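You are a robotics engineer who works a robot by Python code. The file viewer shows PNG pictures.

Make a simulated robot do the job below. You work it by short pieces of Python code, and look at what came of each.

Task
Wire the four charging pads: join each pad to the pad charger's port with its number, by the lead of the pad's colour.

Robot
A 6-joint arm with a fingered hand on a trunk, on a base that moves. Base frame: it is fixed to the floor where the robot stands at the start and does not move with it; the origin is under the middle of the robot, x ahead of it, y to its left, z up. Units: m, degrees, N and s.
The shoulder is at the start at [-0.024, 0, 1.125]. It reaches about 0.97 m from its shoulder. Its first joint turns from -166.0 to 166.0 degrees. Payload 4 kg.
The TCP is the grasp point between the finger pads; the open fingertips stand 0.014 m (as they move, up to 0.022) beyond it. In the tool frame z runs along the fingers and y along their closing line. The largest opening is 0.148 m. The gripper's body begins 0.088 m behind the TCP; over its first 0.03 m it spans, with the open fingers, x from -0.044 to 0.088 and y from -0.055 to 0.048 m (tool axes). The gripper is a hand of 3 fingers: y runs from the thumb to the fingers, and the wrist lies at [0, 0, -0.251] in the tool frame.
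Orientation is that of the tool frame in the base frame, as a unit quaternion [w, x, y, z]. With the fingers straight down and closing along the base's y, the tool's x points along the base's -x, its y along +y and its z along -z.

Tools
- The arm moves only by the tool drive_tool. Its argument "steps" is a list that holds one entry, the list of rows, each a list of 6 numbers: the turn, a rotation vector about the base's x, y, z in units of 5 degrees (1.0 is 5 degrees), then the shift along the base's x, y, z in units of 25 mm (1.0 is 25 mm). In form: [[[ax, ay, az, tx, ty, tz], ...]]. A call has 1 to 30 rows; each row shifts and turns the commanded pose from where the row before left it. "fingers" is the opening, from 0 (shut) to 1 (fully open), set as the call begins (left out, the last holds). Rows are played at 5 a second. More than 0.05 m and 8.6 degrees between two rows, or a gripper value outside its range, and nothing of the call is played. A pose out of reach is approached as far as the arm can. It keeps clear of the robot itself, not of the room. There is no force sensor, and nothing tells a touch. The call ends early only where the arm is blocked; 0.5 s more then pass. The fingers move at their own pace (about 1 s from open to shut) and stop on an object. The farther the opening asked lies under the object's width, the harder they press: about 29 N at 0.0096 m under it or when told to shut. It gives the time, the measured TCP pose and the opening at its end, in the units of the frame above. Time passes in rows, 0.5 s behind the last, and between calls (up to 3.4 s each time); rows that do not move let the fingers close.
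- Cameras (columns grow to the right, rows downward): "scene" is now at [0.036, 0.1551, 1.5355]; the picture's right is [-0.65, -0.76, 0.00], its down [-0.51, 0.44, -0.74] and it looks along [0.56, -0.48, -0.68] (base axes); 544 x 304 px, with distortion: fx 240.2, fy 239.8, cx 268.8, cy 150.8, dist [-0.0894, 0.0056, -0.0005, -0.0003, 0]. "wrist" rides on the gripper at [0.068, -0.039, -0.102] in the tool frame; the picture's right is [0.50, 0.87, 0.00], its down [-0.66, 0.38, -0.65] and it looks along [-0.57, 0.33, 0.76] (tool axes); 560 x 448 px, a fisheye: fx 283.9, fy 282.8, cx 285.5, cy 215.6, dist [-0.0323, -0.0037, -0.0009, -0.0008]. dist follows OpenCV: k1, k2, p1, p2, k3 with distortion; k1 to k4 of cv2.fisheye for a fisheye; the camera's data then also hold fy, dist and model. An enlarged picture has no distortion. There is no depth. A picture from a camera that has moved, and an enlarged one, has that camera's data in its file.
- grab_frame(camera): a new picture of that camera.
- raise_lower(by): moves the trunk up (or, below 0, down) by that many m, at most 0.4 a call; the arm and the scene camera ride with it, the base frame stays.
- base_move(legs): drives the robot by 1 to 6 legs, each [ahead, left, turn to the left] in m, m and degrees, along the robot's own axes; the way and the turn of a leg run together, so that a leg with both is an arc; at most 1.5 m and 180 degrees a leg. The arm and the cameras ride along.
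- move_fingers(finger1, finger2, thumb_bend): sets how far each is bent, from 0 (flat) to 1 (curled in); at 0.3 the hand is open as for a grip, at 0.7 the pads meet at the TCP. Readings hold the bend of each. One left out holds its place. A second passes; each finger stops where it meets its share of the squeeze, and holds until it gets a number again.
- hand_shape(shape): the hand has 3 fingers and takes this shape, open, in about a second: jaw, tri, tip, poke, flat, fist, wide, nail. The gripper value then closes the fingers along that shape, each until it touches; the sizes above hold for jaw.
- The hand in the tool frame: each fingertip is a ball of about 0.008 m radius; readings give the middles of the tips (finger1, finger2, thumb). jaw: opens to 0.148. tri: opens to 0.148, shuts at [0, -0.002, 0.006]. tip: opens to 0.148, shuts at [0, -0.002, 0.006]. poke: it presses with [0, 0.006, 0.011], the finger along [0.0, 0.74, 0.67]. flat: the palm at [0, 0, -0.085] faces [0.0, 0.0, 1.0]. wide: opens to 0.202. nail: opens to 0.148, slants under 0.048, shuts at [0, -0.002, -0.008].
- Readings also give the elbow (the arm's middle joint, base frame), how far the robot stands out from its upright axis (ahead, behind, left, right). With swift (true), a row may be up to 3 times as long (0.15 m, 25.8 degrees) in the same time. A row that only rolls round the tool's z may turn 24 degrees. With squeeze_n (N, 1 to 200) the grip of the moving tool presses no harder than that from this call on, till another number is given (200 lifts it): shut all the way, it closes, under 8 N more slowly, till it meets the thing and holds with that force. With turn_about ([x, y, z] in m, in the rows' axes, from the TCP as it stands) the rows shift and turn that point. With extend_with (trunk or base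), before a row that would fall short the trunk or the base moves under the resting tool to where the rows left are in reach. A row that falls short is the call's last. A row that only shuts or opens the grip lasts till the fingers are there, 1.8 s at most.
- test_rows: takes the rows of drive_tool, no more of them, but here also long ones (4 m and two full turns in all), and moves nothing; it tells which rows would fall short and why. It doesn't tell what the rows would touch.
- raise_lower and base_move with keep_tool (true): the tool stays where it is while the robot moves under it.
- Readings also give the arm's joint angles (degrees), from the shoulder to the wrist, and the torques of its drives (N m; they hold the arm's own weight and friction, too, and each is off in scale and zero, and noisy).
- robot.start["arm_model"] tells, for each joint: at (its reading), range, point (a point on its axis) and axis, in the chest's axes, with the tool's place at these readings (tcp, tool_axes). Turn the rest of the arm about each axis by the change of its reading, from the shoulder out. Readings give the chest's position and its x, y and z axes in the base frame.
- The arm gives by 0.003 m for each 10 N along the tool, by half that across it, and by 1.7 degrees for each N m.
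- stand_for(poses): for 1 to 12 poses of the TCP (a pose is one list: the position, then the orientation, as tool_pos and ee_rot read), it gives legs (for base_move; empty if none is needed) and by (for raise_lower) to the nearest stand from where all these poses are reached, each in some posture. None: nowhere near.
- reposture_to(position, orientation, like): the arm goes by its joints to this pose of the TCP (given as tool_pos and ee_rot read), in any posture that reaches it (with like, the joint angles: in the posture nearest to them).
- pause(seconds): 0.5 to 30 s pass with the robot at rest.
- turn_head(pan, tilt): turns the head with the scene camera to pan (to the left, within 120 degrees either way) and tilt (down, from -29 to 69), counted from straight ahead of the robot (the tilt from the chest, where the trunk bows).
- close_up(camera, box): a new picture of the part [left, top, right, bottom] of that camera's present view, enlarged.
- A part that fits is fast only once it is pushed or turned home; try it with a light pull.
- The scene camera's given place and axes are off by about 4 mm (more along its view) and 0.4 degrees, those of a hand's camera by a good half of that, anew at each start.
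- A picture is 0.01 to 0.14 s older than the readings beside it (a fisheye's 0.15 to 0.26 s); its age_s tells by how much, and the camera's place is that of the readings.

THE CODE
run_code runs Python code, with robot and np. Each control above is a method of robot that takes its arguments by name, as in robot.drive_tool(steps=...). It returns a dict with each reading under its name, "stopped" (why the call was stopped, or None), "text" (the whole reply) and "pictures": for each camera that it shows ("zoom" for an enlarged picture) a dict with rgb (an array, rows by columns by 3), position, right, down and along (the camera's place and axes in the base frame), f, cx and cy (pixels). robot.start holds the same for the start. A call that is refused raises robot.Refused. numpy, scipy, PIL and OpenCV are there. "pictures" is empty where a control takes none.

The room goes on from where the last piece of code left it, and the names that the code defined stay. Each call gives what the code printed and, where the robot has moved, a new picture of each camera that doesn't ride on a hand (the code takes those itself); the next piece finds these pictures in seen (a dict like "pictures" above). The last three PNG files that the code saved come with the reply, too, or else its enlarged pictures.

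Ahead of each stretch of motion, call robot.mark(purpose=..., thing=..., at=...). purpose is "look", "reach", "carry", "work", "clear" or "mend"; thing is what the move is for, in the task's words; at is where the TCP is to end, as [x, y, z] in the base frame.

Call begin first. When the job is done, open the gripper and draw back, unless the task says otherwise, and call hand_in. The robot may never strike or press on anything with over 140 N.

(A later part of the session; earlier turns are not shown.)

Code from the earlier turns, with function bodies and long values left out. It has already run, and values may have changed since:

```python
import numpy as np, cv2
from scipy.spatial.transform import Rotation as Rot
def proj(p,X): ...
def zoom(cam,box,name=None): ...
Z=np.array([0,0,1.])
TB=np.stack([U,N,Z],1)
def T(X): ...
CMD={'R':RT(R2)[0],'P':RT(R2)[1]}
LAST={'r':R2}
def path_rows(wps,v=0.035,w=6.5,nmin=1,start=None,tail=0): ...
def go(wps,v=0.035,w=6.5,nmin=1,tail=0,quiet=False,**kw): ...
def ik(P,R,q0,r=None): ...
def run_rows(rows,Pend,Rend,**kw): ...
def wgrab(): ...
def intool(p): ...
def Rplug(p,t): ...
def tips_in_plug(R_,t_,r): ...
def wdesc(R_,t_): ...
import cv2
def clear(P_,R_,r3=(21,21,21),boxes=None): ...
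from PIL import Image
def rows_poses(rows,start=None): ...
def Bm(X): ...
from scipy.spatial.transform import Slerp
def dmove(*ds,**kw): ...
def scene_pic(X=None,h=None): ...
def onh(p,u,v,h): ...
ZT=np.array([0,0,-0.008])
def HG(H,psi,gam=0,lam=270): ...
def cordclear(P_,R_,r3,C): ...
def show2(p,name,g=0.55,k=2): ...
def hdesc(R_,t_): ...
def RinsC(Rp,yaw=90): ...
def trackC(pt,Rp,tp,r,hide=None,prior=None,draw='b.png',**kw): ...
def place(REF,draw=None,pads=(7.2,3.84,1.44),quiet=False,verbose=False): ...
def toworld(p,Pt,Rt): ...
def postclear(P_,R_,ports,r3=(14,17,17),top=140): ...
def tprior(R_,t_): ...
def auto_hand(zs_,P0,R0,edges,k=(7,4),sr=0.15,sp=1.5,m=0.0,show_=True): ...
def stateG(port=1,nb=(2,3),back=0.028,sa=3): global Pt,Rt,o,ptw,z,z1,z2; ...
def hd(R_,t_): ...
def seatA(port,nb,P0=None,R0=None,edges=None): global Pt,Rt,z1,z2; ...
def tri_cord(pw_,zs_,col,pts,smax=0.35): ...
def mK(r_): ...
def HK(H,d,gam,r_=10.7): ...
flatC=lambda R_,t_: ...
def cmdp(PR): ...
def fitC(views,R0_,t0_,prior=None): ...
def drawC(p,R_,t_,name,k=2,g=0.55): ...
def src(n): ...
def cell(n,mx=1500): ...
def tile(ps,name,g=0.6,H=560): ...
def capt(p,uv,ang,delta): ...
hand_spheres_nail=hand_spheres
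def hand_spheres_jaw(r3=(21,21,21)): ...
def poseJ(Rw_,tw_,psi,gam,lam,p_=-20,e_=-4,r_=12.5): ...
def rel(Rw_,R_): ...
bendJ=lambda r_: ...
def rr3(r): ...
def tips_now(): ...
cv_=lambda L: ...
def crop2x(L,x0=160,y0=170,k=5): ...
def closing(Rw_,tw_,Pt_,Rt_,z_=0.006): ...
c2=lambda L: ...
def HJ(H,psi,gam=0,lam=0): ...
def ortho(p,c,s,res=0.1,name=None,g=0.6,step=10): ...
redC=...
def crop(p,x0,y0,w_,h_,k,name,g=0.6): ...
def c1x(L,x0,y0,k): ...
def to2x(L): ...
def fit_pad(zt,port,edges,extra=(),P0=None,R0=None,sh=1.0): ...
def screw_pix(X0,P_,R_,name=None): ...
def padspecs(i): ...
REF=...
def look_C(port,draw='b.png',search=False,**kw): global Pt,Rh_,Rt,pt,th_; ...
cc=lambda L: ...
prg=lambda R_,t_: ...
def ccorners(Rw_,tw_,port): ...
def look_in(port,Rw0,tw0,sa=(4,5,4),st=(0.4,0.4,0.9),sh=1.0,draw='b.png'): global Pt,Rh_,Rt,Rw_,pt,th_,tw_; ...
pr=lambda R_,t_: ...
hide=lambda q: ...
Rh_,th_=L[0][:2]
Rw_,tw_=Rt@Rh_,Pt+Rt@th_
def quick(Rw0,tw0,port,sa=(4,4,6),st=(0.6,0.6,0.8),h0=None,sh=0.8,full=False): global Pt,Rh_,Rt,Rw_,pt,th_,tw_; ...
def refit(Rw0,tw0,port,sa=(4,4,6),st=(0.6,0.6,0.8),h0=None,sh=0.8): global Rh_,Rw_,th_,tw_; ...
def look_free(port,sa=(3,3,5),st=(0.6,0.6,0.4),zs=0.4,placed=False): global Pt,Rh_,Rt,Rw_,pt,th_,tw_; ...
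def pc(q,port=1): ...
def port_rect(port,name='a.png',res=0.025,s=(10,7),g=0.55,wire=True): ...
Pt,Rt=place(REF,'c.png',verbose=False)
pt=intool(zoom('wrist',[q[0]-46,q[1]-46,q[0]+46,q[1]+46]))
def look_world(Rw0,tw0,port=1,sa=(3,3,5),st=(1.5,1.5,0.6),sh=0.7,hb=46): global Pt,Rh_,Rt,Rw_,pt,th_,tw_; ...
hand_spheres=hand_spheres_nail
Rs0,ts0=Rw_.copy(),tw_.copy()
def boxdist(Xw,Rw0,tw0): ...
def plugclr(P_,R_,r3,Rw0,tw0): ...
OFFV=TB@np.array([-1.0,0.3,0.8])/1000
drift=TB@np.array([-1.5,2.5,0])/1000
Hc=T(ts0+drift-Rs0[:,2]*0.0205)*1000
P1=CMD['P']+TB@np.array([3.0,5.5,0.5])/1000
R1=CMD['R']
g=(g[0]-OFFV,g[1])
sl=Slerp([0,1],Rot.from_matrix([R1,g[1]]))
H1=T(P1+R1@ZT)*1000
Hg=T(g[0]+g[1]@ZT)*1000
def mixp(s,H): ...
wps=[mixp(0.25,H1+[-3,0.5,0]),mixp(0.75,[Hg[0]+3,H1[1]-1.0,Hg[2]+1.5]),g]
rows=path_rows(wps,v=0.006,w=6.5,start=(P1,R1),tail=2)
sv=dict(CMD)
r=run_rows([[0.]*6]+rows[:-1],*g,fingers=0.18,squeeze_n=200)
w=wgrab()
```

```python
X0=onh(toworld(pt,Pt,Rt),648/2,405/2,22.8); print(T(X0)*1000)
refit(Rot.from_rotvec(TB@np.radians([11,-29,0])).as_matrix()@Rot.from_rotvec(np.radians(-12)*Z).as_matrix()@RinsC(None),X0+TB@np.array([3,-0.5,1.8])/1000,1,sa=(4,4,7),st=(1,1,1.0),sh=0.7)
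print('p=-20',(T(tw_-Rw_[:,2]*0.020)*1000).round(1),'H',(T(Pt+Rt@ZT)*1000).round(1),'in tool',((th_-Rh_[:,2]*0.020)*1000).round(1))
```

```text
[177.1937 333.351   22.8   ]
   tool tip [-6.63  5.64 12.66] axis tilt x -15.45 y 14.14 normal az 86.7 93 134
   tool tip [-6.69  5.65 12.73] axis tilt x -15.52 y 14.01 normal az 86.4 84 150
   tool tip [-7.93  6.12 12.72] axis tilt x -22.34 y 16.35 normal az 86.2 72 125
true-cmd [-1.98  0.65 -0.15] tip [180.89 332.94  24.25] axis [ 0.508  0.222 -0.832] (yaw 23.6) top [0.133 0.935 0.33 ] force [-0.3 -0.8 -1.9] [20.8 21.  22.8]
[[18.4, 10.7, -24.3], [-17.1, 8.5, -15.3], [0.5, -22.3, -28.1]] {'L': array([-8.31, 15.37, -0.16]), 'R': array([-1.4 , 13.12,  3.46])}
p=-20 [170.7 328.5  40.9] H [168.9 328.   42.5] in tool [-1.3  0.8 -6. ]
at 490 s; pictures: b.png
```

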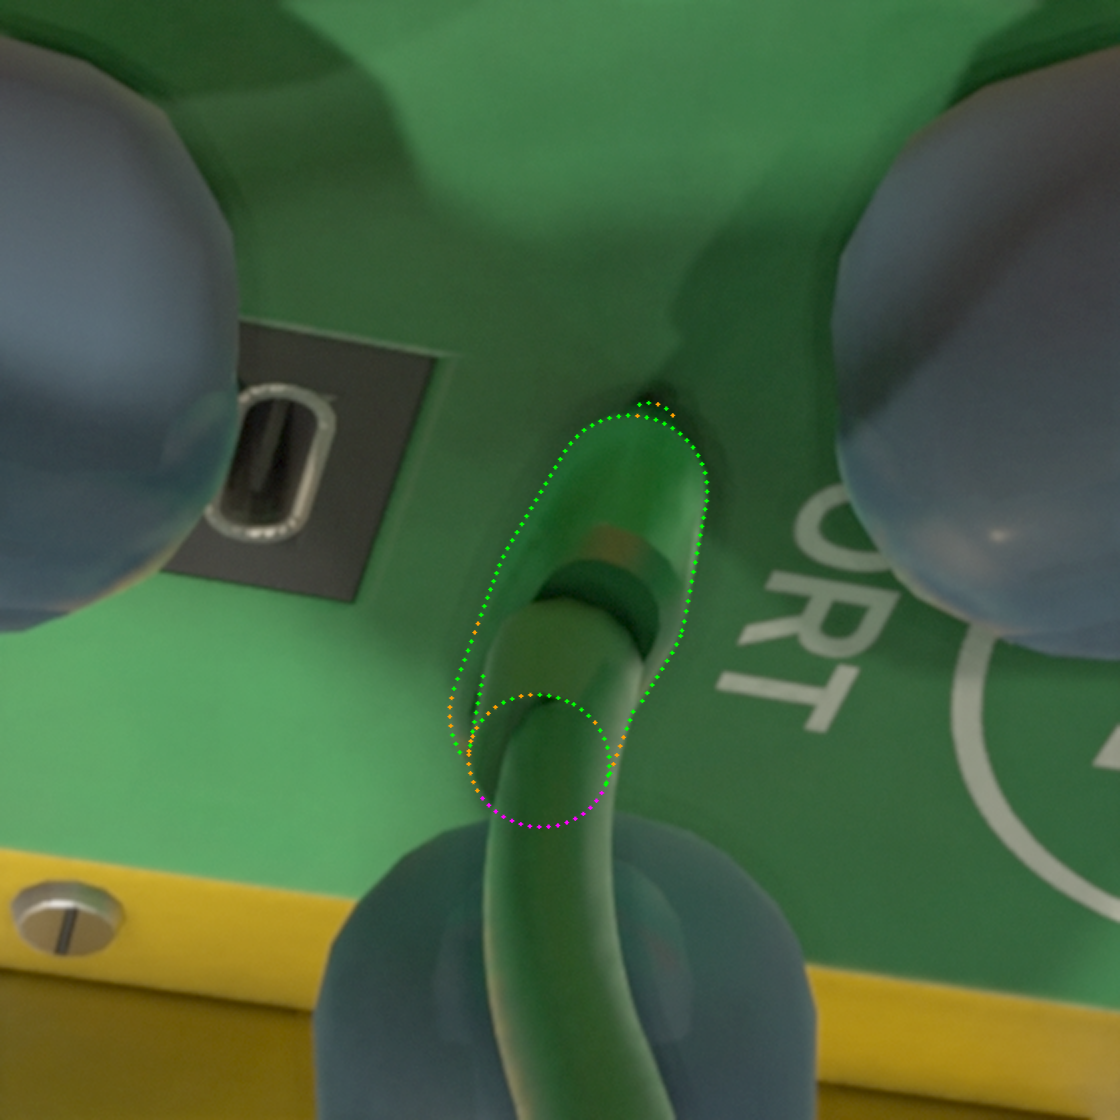

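```python
Rs0,ts0=Rw_.copy(),tw_.copy(); OFFV=TB@np.array([-1.3,0.4,0.6])/1000
def nail_tips(P_,R_,Rw0,tw0,rs=(12.5,12.5,11.5)):
    X=np.array([[r_*np.cos(np.radians(a)),r_*np.sin(np.radians(a)),-8] for a,r_ in zip((30,150,270),rs)])/1000
    return ((P_+X@R_.T-tw0)@Rw0*1000).round(1).tolist()
for gam,lam,p in ((18,203,18.5),(22,203,18.5),(25,203,18.5),(22,210,19)):
    Hc=T(ts0-Rs0[:,2]*p/1000+Rs0[:,1]*0.0005)*1000; g=HG(Hc,137,gam,lam)
    print(gam,lam,Hc.round(1),nail_tips(*g,Rs0,ts0),hdesc(g[1].T@Rs0,g[1].T@(ts0-g[0])))
    print('    ',clear(*g,(21,21,21)),clear(*g,(12.5,12.5,12)),cordclear(*g,(21,21,21),redC),postclear(*g,[1],(21,21,21),110),ik(*g,r['joint angles']))
```

```text
18 203 [171.6 329.3  39.8] [[10.7, 6.9, -19.8], [-10.5, 6.5, -15.2], [-0.2, -10.8, -20.4]] tool tip [-3.99  2.53  9.89] axis tilt x -12.42 y 9.39 normal az 89.0
     {'charger': (10.0, 43), 'pad1': (4.8, 38), 'table': 27.4} {'pad1': (6.4, 38), 'table': 29.0} (2.4, 5) {1: (17, 22)} (array([-11.4,  62.9,   0. ,  50.6, -22.9,  57.4,  36.2]), 0.0)
22 203 [171.6 329.3  39.8] [[10.7, 6.8, -19.5], [-10.6, 6.6, -16.0], [-0.1, -10.9, -19.9]] tool tip [-2.97  1.79 10.18] axis tilt x -9.22 y 7.08 normal az 89.4
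     {'charger': (9.3, 43), 'pad1': (4.0, 38), 'table': 26.6} {'pad1': (6.0, 38), 'table': 28.6} (1.8, 5) {1: (17, 23)} (array([-12.7,  62.8,   0. ,  51.8, -28.1,  57. ,  40.7]), 0.0)
25 203 [171.6 329.3  39.8] [[10.8, 6.8, -19.2], [-10.7, 6.7, -16.6], [-0.1, -10.9, -19.6]] tool tip [-2.2   1.22 10.34] axis tilt x -6.81 y 5.34 normal az 89.7
     {'charger': (8.2, 46), 'pad1': (3.4, 38), 'table': 26.0} {'pad1': (5.6, 38), 'table': 28.2} (1.5, 5) {1: (17, 24)} (array([-13.6,  63. ,   0. ,  52.5, -32. ,  57. ,  44. ]), 0.0)
22 210 [171.3 329.2  40.2] [[10.6, 7.0, -20.5], [-10.7, 6.5, -16.4], [0.1, -11.0, -20.0]] tool tip [-3.58  1.22 10.63] axis tilt x -10.82 y 5.18 normal az 88.7
     {'charger': (8.2, 46), 'pad1': (3.7, 38), 'table': 26.3} {'pad1': (6.0, 38), 'table': 28.6} (3.1, 5) {1: (16, 22)} (array([-12.5,  60.6,   0. ,  56.6, -29.1,  52. ,  42.5]), 0.0)
at 490 s; pictures: none, as the robot has not moved
```

```python
Hc=T(ts0-Rs0[:,2]*18.6/1000+Rs0[:,1]*0.0005)*1000; g=HG(Hc,137,22,205); g=(g[0]-OFFV,g[1])
r=go([g],v=0.004,w=5.5,tail=0)
def snap(Xw,hb=46):
    """one enlarged wrist picture about a point; hand pose from the command and the last offset"""
    global pt
    Xt=CMD['R'].T@(Xw-CMD['P']-OFFV); q=proj(WT,Xt)[0]; pt=intool(zoom('wrist',[q[0]-hb,q[1]-hb,q[0]+hb,q[1]+hb]))
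WT=intool(w); snap(ts0-Rs0[:,2]*0.014)
Pt,Rt=CMD['P']+OFFV,CMD['R']
refit(Rs0,ts0,1,sa=(4,4,6),st=(1.5,1.5,1.0),sh=1.0); print(nail_tips(Pt,Rt,Rw_,tw_))
```

```text
t 491.0 tcp(T) [175.8382 333.4519  30.8   ] err mm(T) [ 0.3113  3.2988 -1.079 ] rot err [-0.0959  0.045  -0.1471] stopped None
 bend [0.68, 0.68, 0.56] tips [[0.0181, 0.0103, -0.0076], [-0.0185, 0.0099, -0.0083], [0.0001, -0.0228, -0.0081]] 
 q [-12.5, 62.6, 0.0, 52.6, -28.3, 55.7, 41.0] tau [0.58, -25.93, 0.79, -6.55, -0.38, -0.11, -0.03]
   tool tip [-9.34 13.03 14.54] axis tilt x -3.61 y 11.49 normal az 84.7 40 115
   tool tip [-0.7  10.41 11.37] axis tilt x -9.55 y 17.04 normal az 91.0 49 146
   tool tip [-5.36 10.77 12.69] axis tilt x 0.74 y 10.01 normal az 72.1 44 131
true-cmd [-1.3  0.4  0.6] tip [190.18 342.98  24.76] axis [ 0.427  0.329 -0.842] (yaw 37.7) top [0.03  0.926 0.377] force [-0.3 -0.7 -0.7] [20.8 21.  22.8]
[[25.7, 4.1, -23.9], [-10.7, 0.5, -22.4], [10.3, -29.8, -29.9]] {'L': array([ 0.76, 25.04,  0.6 ]), 'R': array([ 8.09, 23.52,  3.72])}
[[18.8, -0.4, -24.7], [-2.8, -2.4, -23.3], [9.4, -18.8, -27.5]]
at 491 s; pictures: scene, b.png
```

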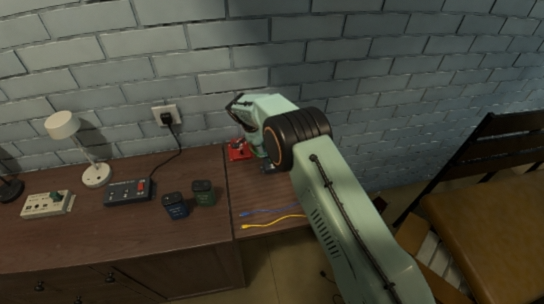

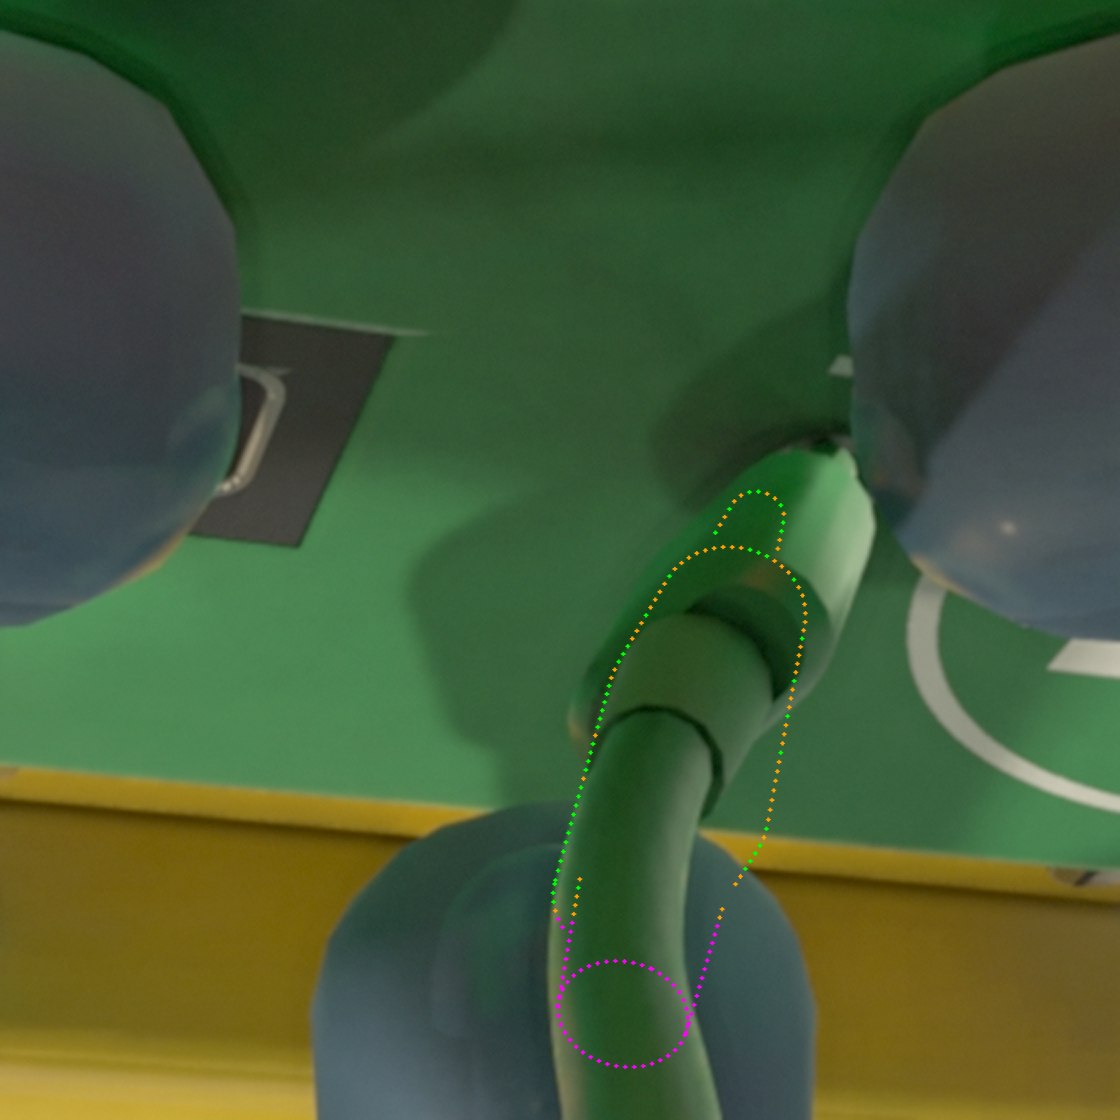

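```python
X0=onh(toworld(pt,Pt,Rt),835/2,440/2,22.8); print(T(X0)*1000)
ax=np.array([0.58,0.42,-0.70]); ax/=np.linalg.norm(ax); y_=np.array([0.0,0.86,0.51]); y_-=ax*(y_@ax); y_/=np.linalg.norm(y_)
refit(Rplug(TB@ax,TB@y_),X0+TB@np.array([3,-1,2.5])/1000,1,sa=(4,4,8),st=(1,1,1.0),sh=0.8); print(nail_tips(Pt,Rt,Rw_,tw_))
print('p=-18',(T(tw_-Rw_[:,2]*0.018)*1000).round(1),'H',(T(Pt+Rt@ZT)*1000).round(1),'in tool',((th_-Rh_[:,2]*0.018)*1000).round(1))
```

```text
[182.362 345.257  22.8  ]
   tool tip [-4.13 12.4  11.85] axis tilt x -13.56 y 19.62 normal az 100.3 97 146
   tool tip [-4.16 12.43 11.91] axis tilt x -13.54 y 19.62 normal az 100.3 96 146
   tool tip [-4.16 12.43 11.91] axis tilt x -13.54 y 19.62 normal az 100.3 96 146
true-cmd [-1.3  0.4  0.6] tip [184.34 343.25  25.57] axis [ 0.588  0.407 -0.699] (yaw 34.7) top [0.193 0.769 0.61 ] force [-0.3 -0.7 -0.7] [20.8 21.  22.8]
[[17.7, 1.7, -23.7], [-17.5, 7.7, -15.9], [-7.6, -25.2, -31.0]] {'L': array([-4.59, 26.55,  1.45]), 'R': array([ 1.78, 22.55,  4.48])}
[[9.7, -0.6, -23.7], [-11.0, 3.0, -18.6], [-4.9, -14.9, -27.1]]
p=-18 [173.8 335.9  38.2] H [171.5 329.3  39.9] in tool [ 0.1  6.4 -4.6]
at 491 s; pictures: b.png
```

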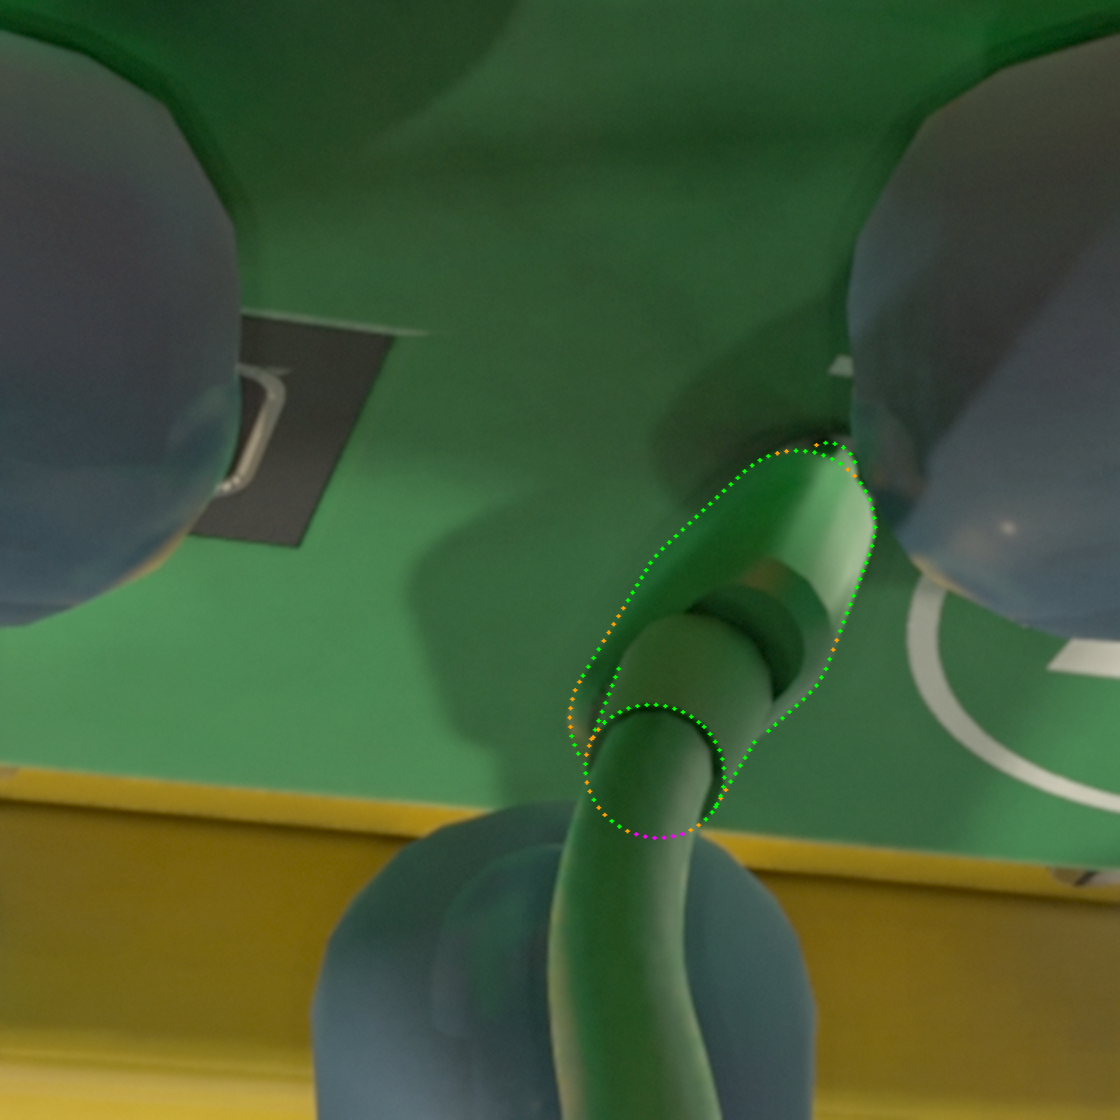

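```python
Rs0,ts0=Rw_.copy(),tw_-Z*0.001
look_world(Rs0,ts0,sa=(3,3,6),st=(1.2,1.2,0.8),sh=0.8); print(ccorners(Rw_,tw_,1))
w=wgrab(); Image.fromarray(w['rgb']).resize((1120,896),Image.LANCZOS).save('a.png')
s=scene_pic(); q=proj(s,Bm([170,300,100]))[0]; zs=zoom('scene',[q[0]-50,q[1]-35,q[0]+40,q[1]+35]); show2(zs,'c.png',0.7)
```

```text
tool tip [-3.95 12.33 11.53] axis tilt x -13.58 y 19.64 normal az 100.3 99 151
   tool tip [-3.93 12.31 11.49] axis tilt x -13.59 y 19.64 normal az 100.3 99 150
   tool tip [-3.95 12.32 11.51] axis tilt x -13.58 y 19.64 normal az 100.3 99 150
true-cmd [-1.2  -0.07  0.09] tip [184.21 342.65  25.3 ] axis [ 0.59   0.404 -0.699] (yaw 34.4) top [0.195 0.768 0.61 ] [20.8 21.  22.8]
[[17.6, 1.7, -23.3], [-17.6, 7.7, -15.5], [-7.7, -25.2, -30.7]]
{'L': array([-4.71, 25.97,  1.18]), 'R': array([ 1.64, 21.94,  4.22])}
at 491 s; pictures: b.png, a.png, c.png
```

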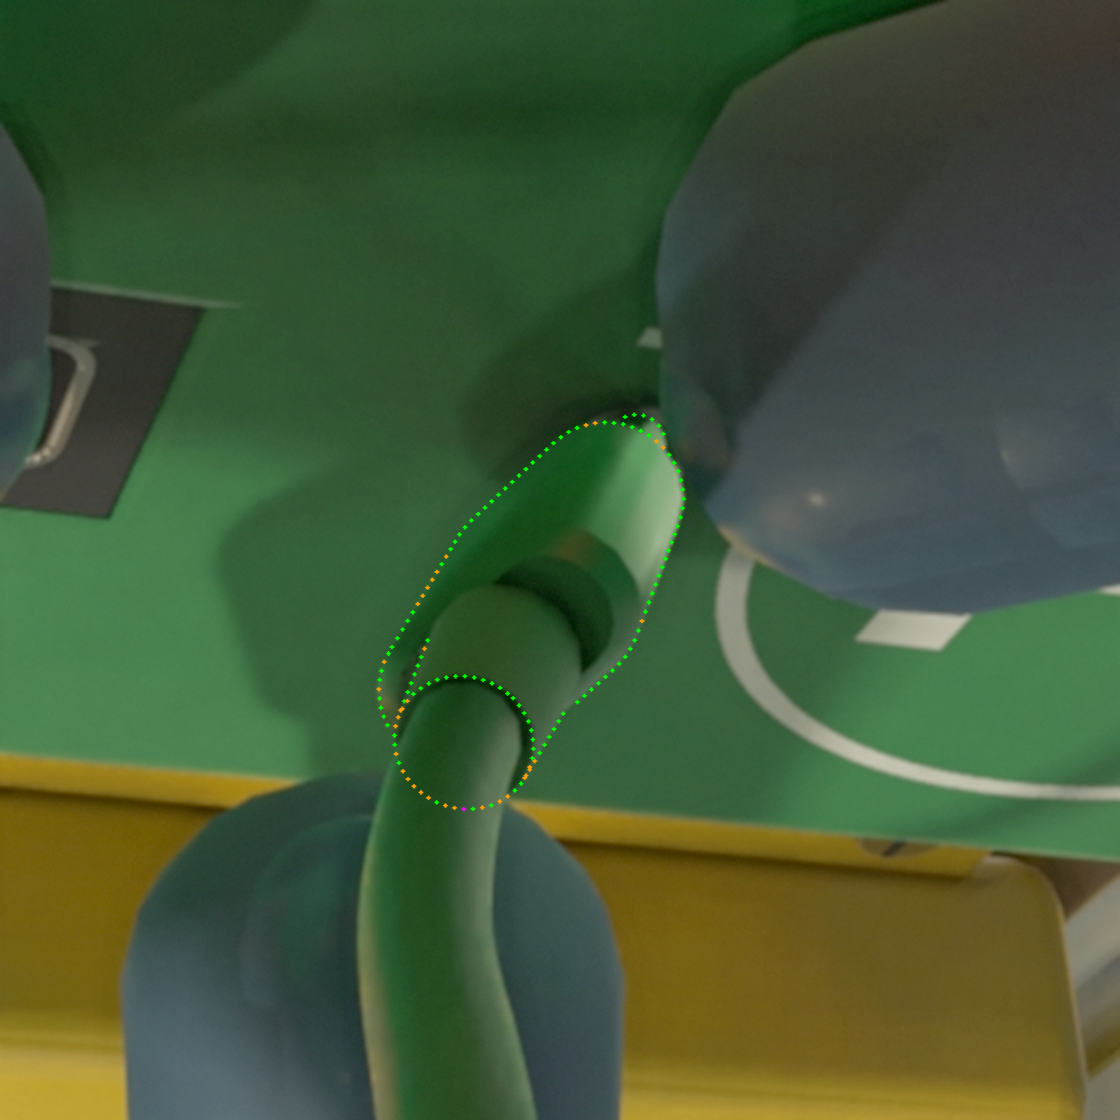

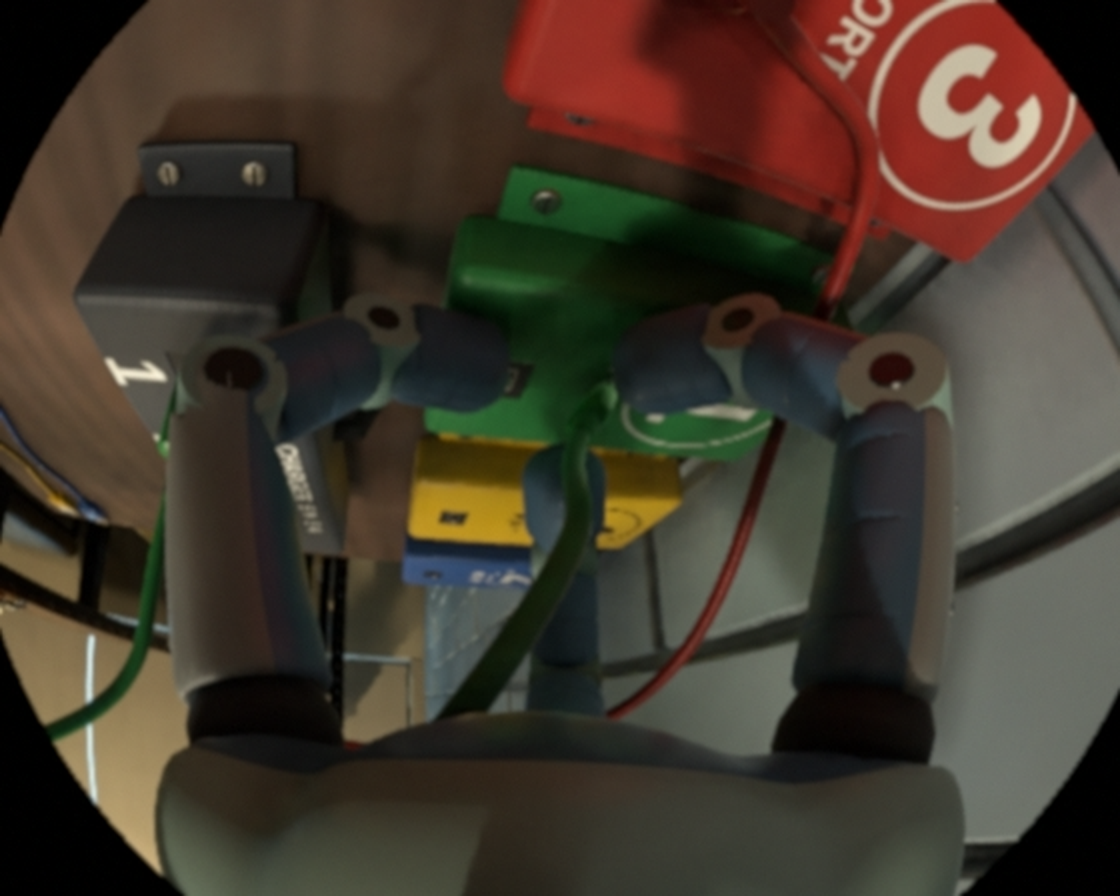

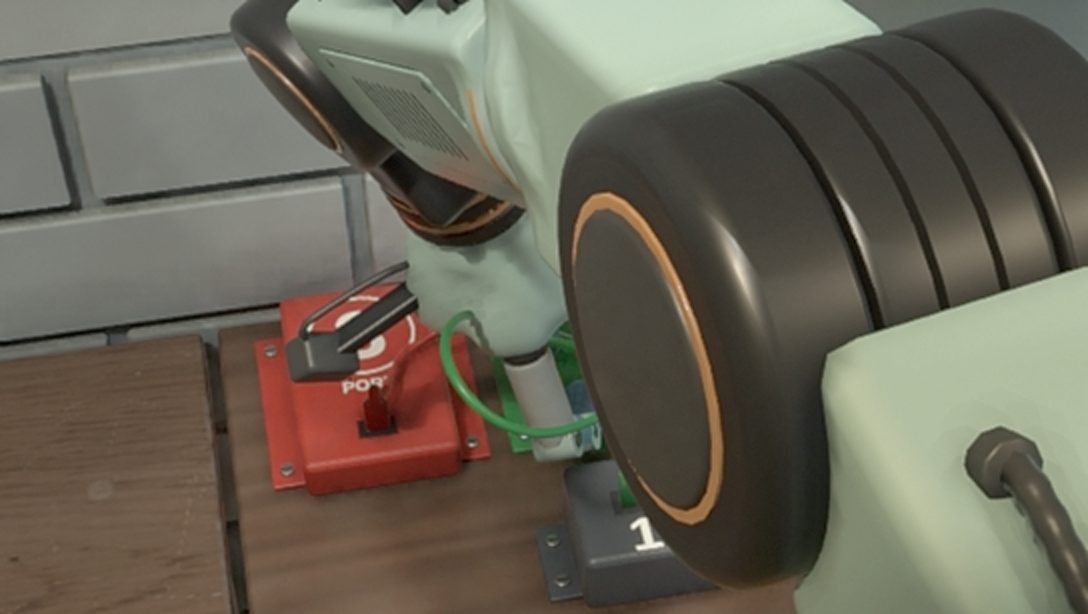

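```python
Rs0,ts0=Rw_.copy(),tw_.copy()
Hn=T(Pt+Rt@ZT)*1000; d=np.array([176.0,338.0,39.0])-Hn; print(Hn,d)
r=dmove(d*0.3,d*0.4,d*0.3,tail=1)
Rq=Rot.from_rotvec(TB@np.radians([-4,3,0])).as_matrix()@Rs0
look_world(Rq,ts0,sa=(4,4,6),st=(2,2,0.8),sh=0.8); print(nail_tips(Pt,Rt,Rw_,tw_))
```

```text
[171.5942 328.8272  39.3886] [ 4.4058  9.1728 -0.3886]
t 492.0 tcp(T) [181.2855 341.2869  32.4   ] err mm(T) [1.3528 1.961  0.9096] rot err [-0.2332  0.0376 -0.2731] stopped None
 bend [0.68, 0.68, 0.56] tips [[0.0181, 0.0103, -0.0076], [-0.0185, 0.0099, -0.0083], [0.0001, -0.0228, -0.0081]] 
 q [-11.9, 64.4, 0.0, 48.7, -27.5, 57.4, 39.2] tau [1.01, -27.09, 0.57, -6.38, -0.54, -0.33, -0.12]
   tool tip [-2.43 10.38 10.46] axis tilt x -14.61 y 19.92 normal az 97.7 59 149
   tool tip [-1.63  9.35  9.52] axis tilt x -14.79 y 19.94 normal az 112.2 59 150
   tool tip [-1.67  9.38  9.59] axis tilt x -14.78 y 19.93 normal az 112.3 58 150
true-cmd [-1.98 -0.15  0.28] tip [185.68 350.12  25.17] axis [ 0.605  0.404 -0.686] (yaw 33.7) top [0.153 0.787 0.598] [20.8 21.  22.8]
[[16.3, 4.2, -21.6], [-19.1, 8.7, -13.1], [-8.0, -23.7, -28.8]]
[[8.4, 1.6, -21.5], [-12.4, 4.3, -16.0], [-5.7, -13.4, -24.8]]
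at 492 s; pictures: scene, b.png
```

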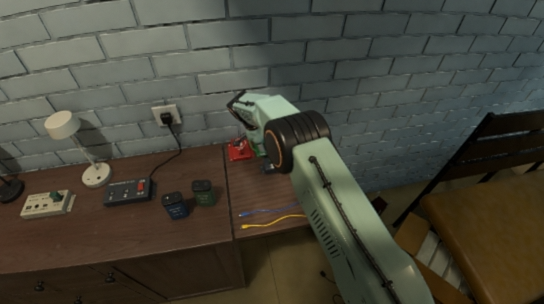

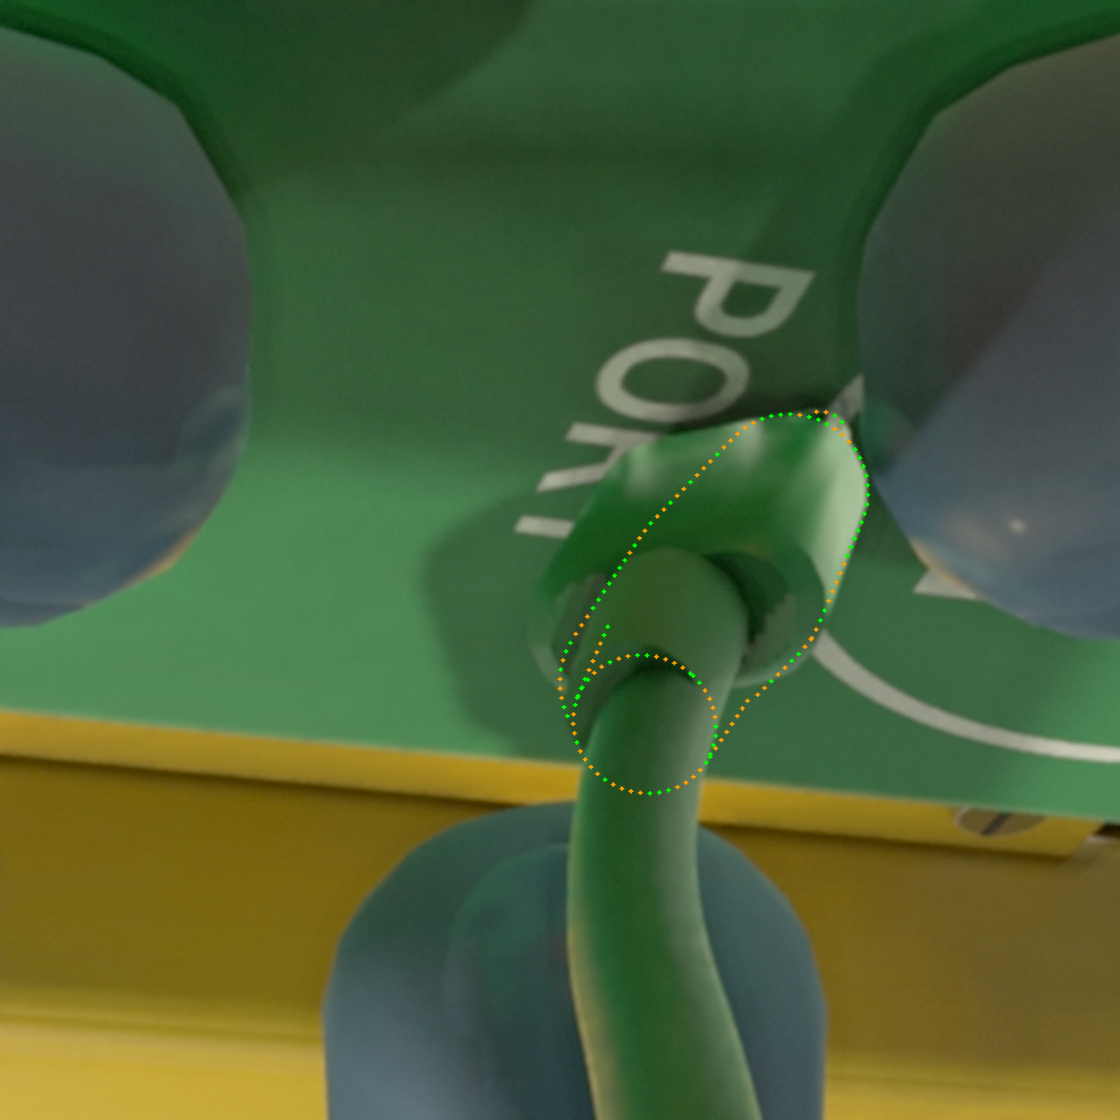

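```python
best=None
Rq=Rot.from_rotvec(Rw_[:,2]*np.radians(40)).as_matrix()@Rw_
refit(Rq,tw_+TB@np.array([-0.5,-1.0,-0.5])/1000,1,sa=(3,3,10),st=(1,1,1.0),sh=1.0); print(nail_tips(Pt,Rt,Rw_,tw_))
print('p=-18',(T(tw_-Rw_[:,2]*0.018)*1000).round(1),'H',(T(Pt+Rt@ZT)*1000).round(1),'in tool',((th_-Rh_[:,2]*0.018)*1000).round(1))
```

```text
tool tip [-2.31  9.47 12.31] axis tilt x -13.31 y 18.42 normal az 134.2 97 146
   tool tip [-2.33  9.48 12.33] axis tilt x -13.31 y 18.43 normal az 134.2 97 146
   tool tip [-2.32  9.47 12.31] axis tilt x -13.31 y 18.42 normal az 134.2 96 146
true-cmd [-1.98 -0.15  0.28] tip [186.04 349.57  23.21] axis [ 0.585  0.388 -0.712] (yaw 33.5) top [0.581 0.412 0.702] force [ 0.8 -0.8 -0.3] [20.8 21.  22.8]
[[16.5, -4.9, -22.8], [-10.5, 18.7, -15.1], [-19.2, -15.0, -29.5]] {'L': array([-2.01, 34.21,  0.55]), 'R': array([ 2.58, 27.52,  0.68])}
[[8.4, -2.7, -22.7], [-7.4, 11.2, -17.7], [-11.6, -7.5, -25.8]]
p=-18 [175.5 342.6  36. ] H [175.2 337.9  39.2] in tool [ 1.8  3.8 -4.3]
at 492 s; pictures: b.png
```

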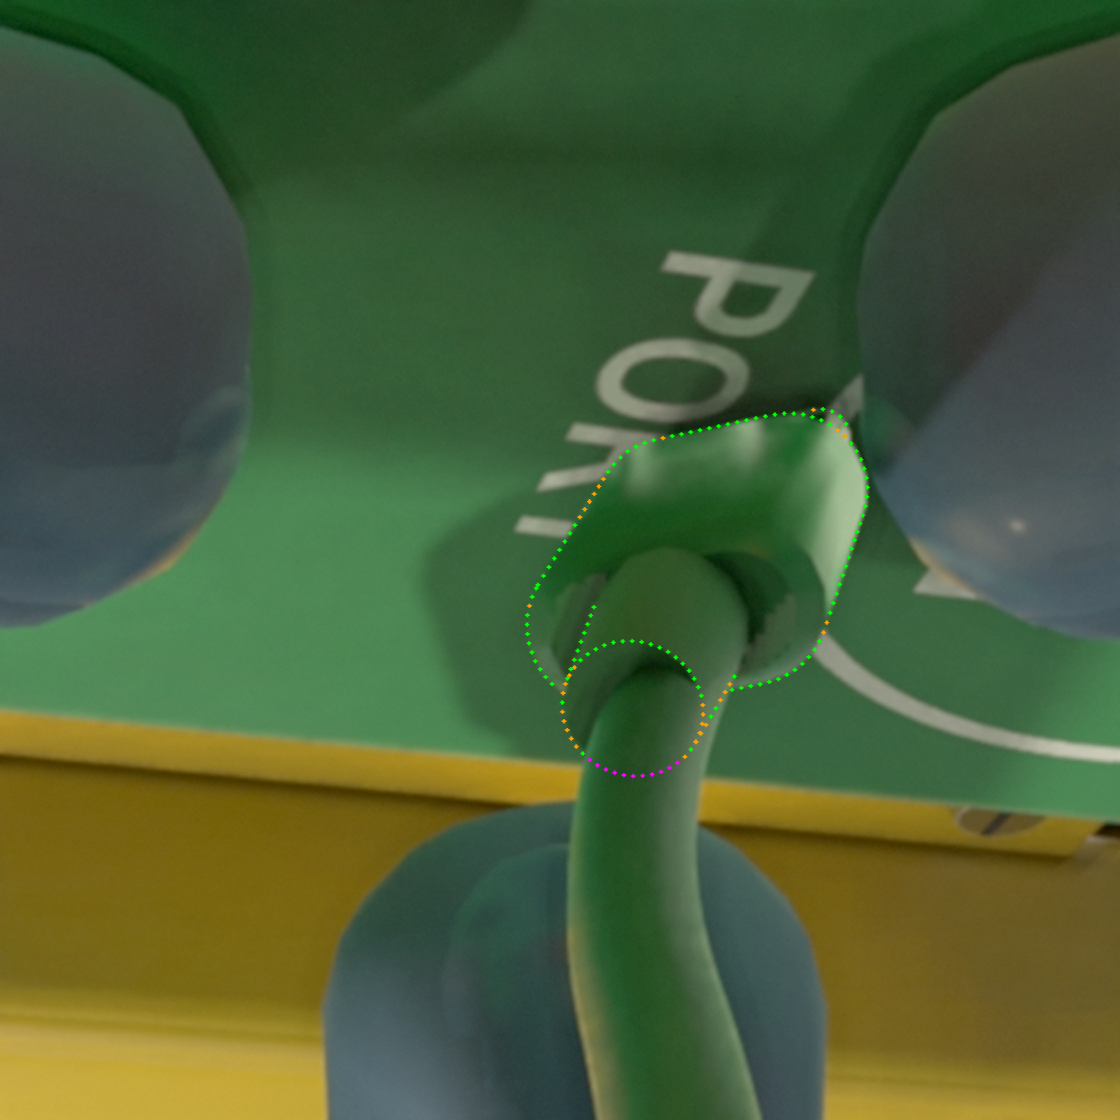

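```python
OFFV=TB@np.array([-1.5,0.2,0.4])/1000
g=HG([176.5,338,40.8],132,4,205); g=(g[0]-OFFV,g[1])
H1=T(CMD['P']+CMD['R']@ZT)*1000; Hg=T(g[0]+g[1]@ZT)*1000; sl=Slerp([0,1],Rot.from_matrix([CMD['R'],g[1]]))
wps=[mixp(0.15,H1+[0.5,0.7,0.6]),mixp(0.55,H1+(Hg-H1)*0.7+[0.5,1,0.3]),g]
rows=path_rows(wps,v=0.004,w=4.5,tail=2)
for P_,R_ in rows_poses(rows): P_=P_+OFFV; print((T(P_+R_@ZT)*1000).round(1),clear(P_,R_,(16,16,16)),cordclear(P_,R_,(16,16,16),redC),postclear(P_,R_,[1],(16,16,16),110))
print(ik(*g,r['joint angles']))
```

```text
[176.  338.7  39.7] {'pad1': (5.0, 38), 'table': 27.6} (0.4, 5) {1: (24, 29)}
[176.4 339.   40.1] {'pad1': (6.0, 38), 'table': 28.6} (0.6, 5) {1: (25, 29)}
[176.6 339.   40.5] {'pad1': (7.0, 38), 'table': 29.6} (1.1, 5) {1: (27, 30)}
[176.7 338.7  40.7] {'pad1': (7.9, 38), 'table': 30.5} (1.7, 5) {1: (28, 30)}
[176.5 338.2  40.8] {'pad1': (8.5, 38), 'table': 31.1} (0.8, 33) {1: (30, 30)}
[176.5 338.   40.8] {'pad1': (8.8, 38), 'table': 31.4} (0.5, 33) {1: (30, 30)}
[176.5 338.   40.8] {'pad1': (8.8, 38), 'table': 31.4} (0.5, 33) {1: (30, 30)}
[176.5 338.   40.8] {'pad1': (8.8, 38), 'table': 31.4} (0.5, 33) {1: (30, 30)}
(array([-6.1, 67.2,  0. , 39.2, -5.1, 64.9, 26. ]), 0.0)
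at 492 s; pictures: none, as the robot has not moved
```

```python
r=run_rows(rows,*g,fingers=0.11,squeeze_n=5)
w=wgrab(); Image.fromarray(w['rgb']).resize((1120,896),Image.LANCZOS).save('a.png')
Pt,Rt=place(REF); q=proj(WT,np.array([0,0.001,-0.002]))[0]; pt=intool(zoom('wrist',[q[0]-46,q[1]-46,q[0]+46,q[1]+46]))
Image.fromarray(cv2.resize((255*(pt['rgb']/255.)**0.6).astype(np.uint8),None,fx=2,fy=2,interpolation=cv2.INTER_CUBIC)).save('b.png')
```

```text
t 493.8 tcp(T) [179.968  340.4658  32.5   ] err mm(T) [1.4623 2.43   0.0805] rot err [ 0.2237 -0.1175 -0.0702] stopped None
 bend [0.71, 0.71, 0.59] tips [[0.0136, 0.0082, -0.0071], [-0.0135, 0.0078, -0.0086], [-0.0001, -0.0154, -0.0076]] 
 q [-6.1, 67.6, 0.0, 38.3, -5.2, 65.1, 26.1] tau [1.5, -27.02, -0.08, -6.43, -0.17, -0.32, -0.09]
place: true-read [-2.55 -1.59  0.22] true-cmd [-1.09  0.84  0.3 ] rot [-0.05  0.01  0.05] sd [0.15 0.1  0.26]
    [('screw', 0.94, [0.09, -0.03]), ('flange', 0.92, [-0.18, -0.02]), ('P', 0.97, [0.05, 0.06]), ('s3', 0.97, [0.09, 0.01]), ('cs', 0.84, [0.01, 0.01])]
at 494 s; pictures: scene, a.png, b.png
```

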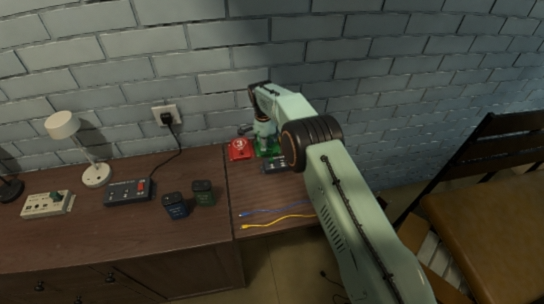

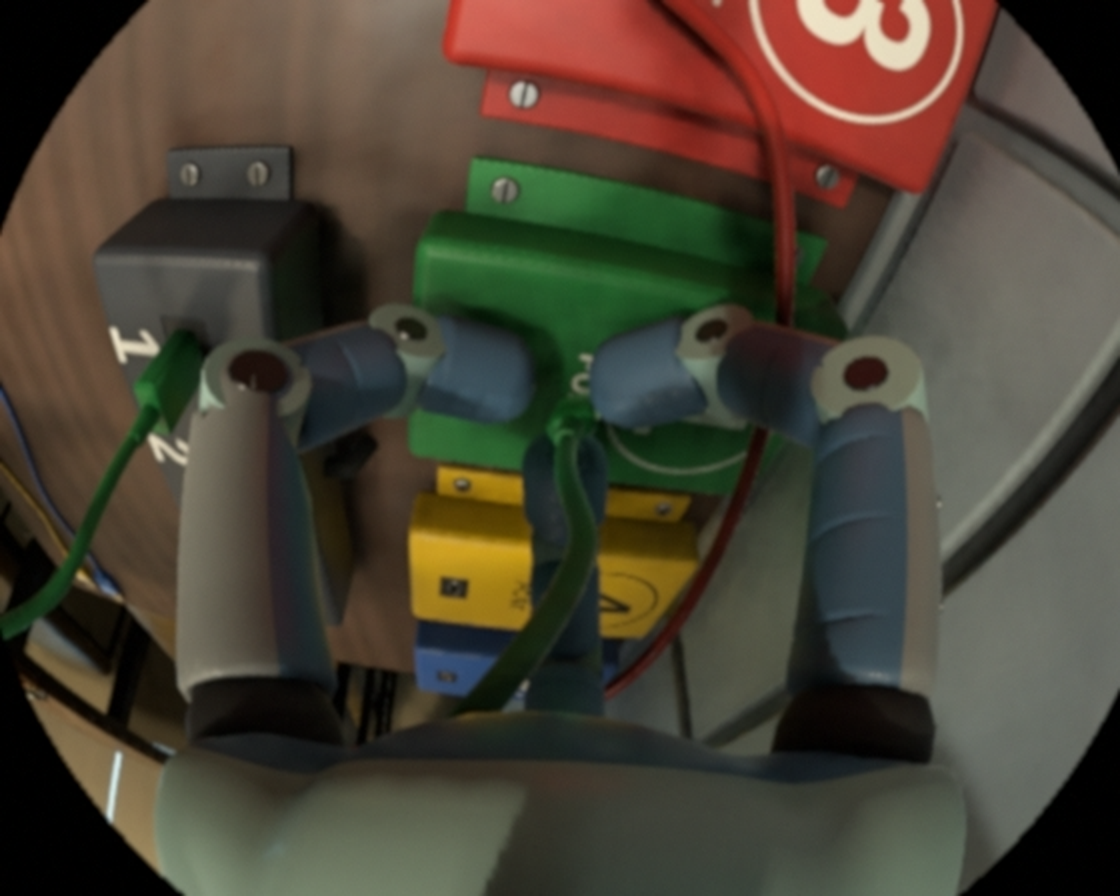

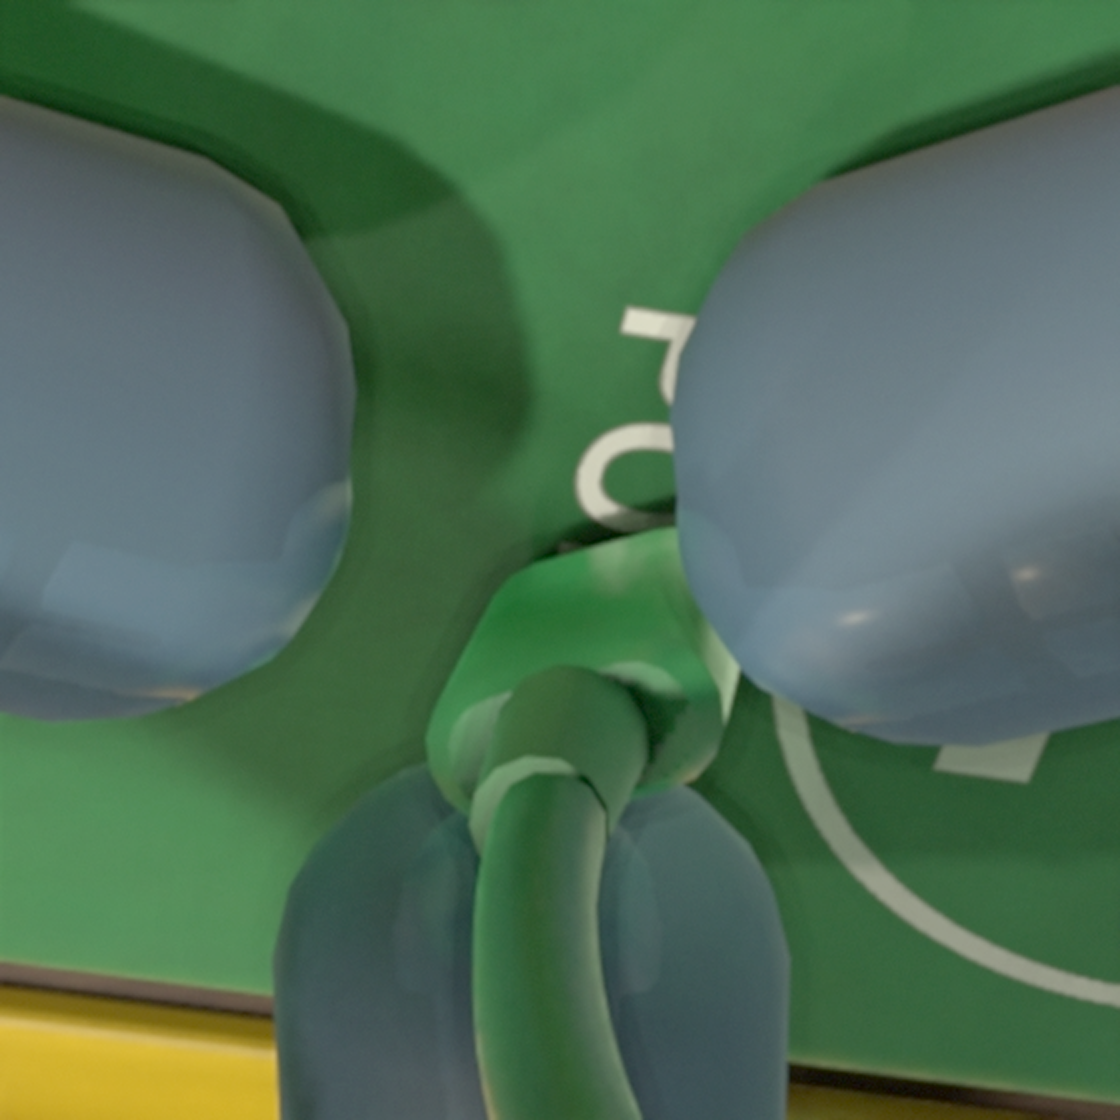

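```python
def tool_pose(tip,tx,ty,az):
    p=np.array([np.sin(np.radians(tx)),np.sin(np.radians(ty)),0]); p[2]=np.sqrt(1-p@p); y=np.array([np.cos(np.radians(az)),np.sin(np.radians(az)),0]); y[2]=-(y@p)/p[2]; y/=np.linalg.norm(y)
    return Rplug(p,y),np.array(tip)/1000
Rq,tq=tool_pose([-7,8,10.5],-15,17,135)
refit(Rt@Rq,Pt+Rt@tq,1,sa=(3,3,10),st=(1.2,1.2,1.0),h0=23.0,sh=0.7); print(nail_tips(Pt,Rt,Rw_,tw_))
print('p=-18',(T(tw_-Rw_[:,2]*0.018)*1000).round(1),'H',(T(Pt+Rt@ZT)*1000).round(1),'in tool',((th_-Rh_[:,2]*0.018)*1000).round(1))
```

```text
tool tip [-6.82  8.59 10.65] axis tilt x -16.10 y 16.96 normal az 131.2 87 133
   tool tip [-6.83  8.6  10.67] axis tilt x -16.10 y 16.96 normal az 131.2 89 140
   tool tip [-6.82  8.59 10.65] axis tilt x -16.10 y 16.96 normal az 131.2 87 133
true-cmd [-1.09  0.84  0.3 ] tip [187.23 345.27  22.91] axis [ 0.414  0.221 -0.883] (yaw 28.1) top [0.757 0.455 0.469] force [ 0.4 -0.8 -0.1] [15.9 15.6 15.4]
[[14.7, -5.4, -22.0], [-5.8, 11.2, -16.0], [-11.2, -13.2, -25.6]] {'L': array([-0.57, 30.07,  0.22]), 'R': array([ 3.53, 23.07,  0.39])}
[[11.4, -4.8, -22.6], [-4.8, 8.3, -16.6], [-8.5, -10.4, -24.8]]
p=-18 [179.8 341.3  38.8] H [176.9 338.6  40.7] in tool [-1.8  3.3 -5.8]
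at 494 s; pictures: b.png
```

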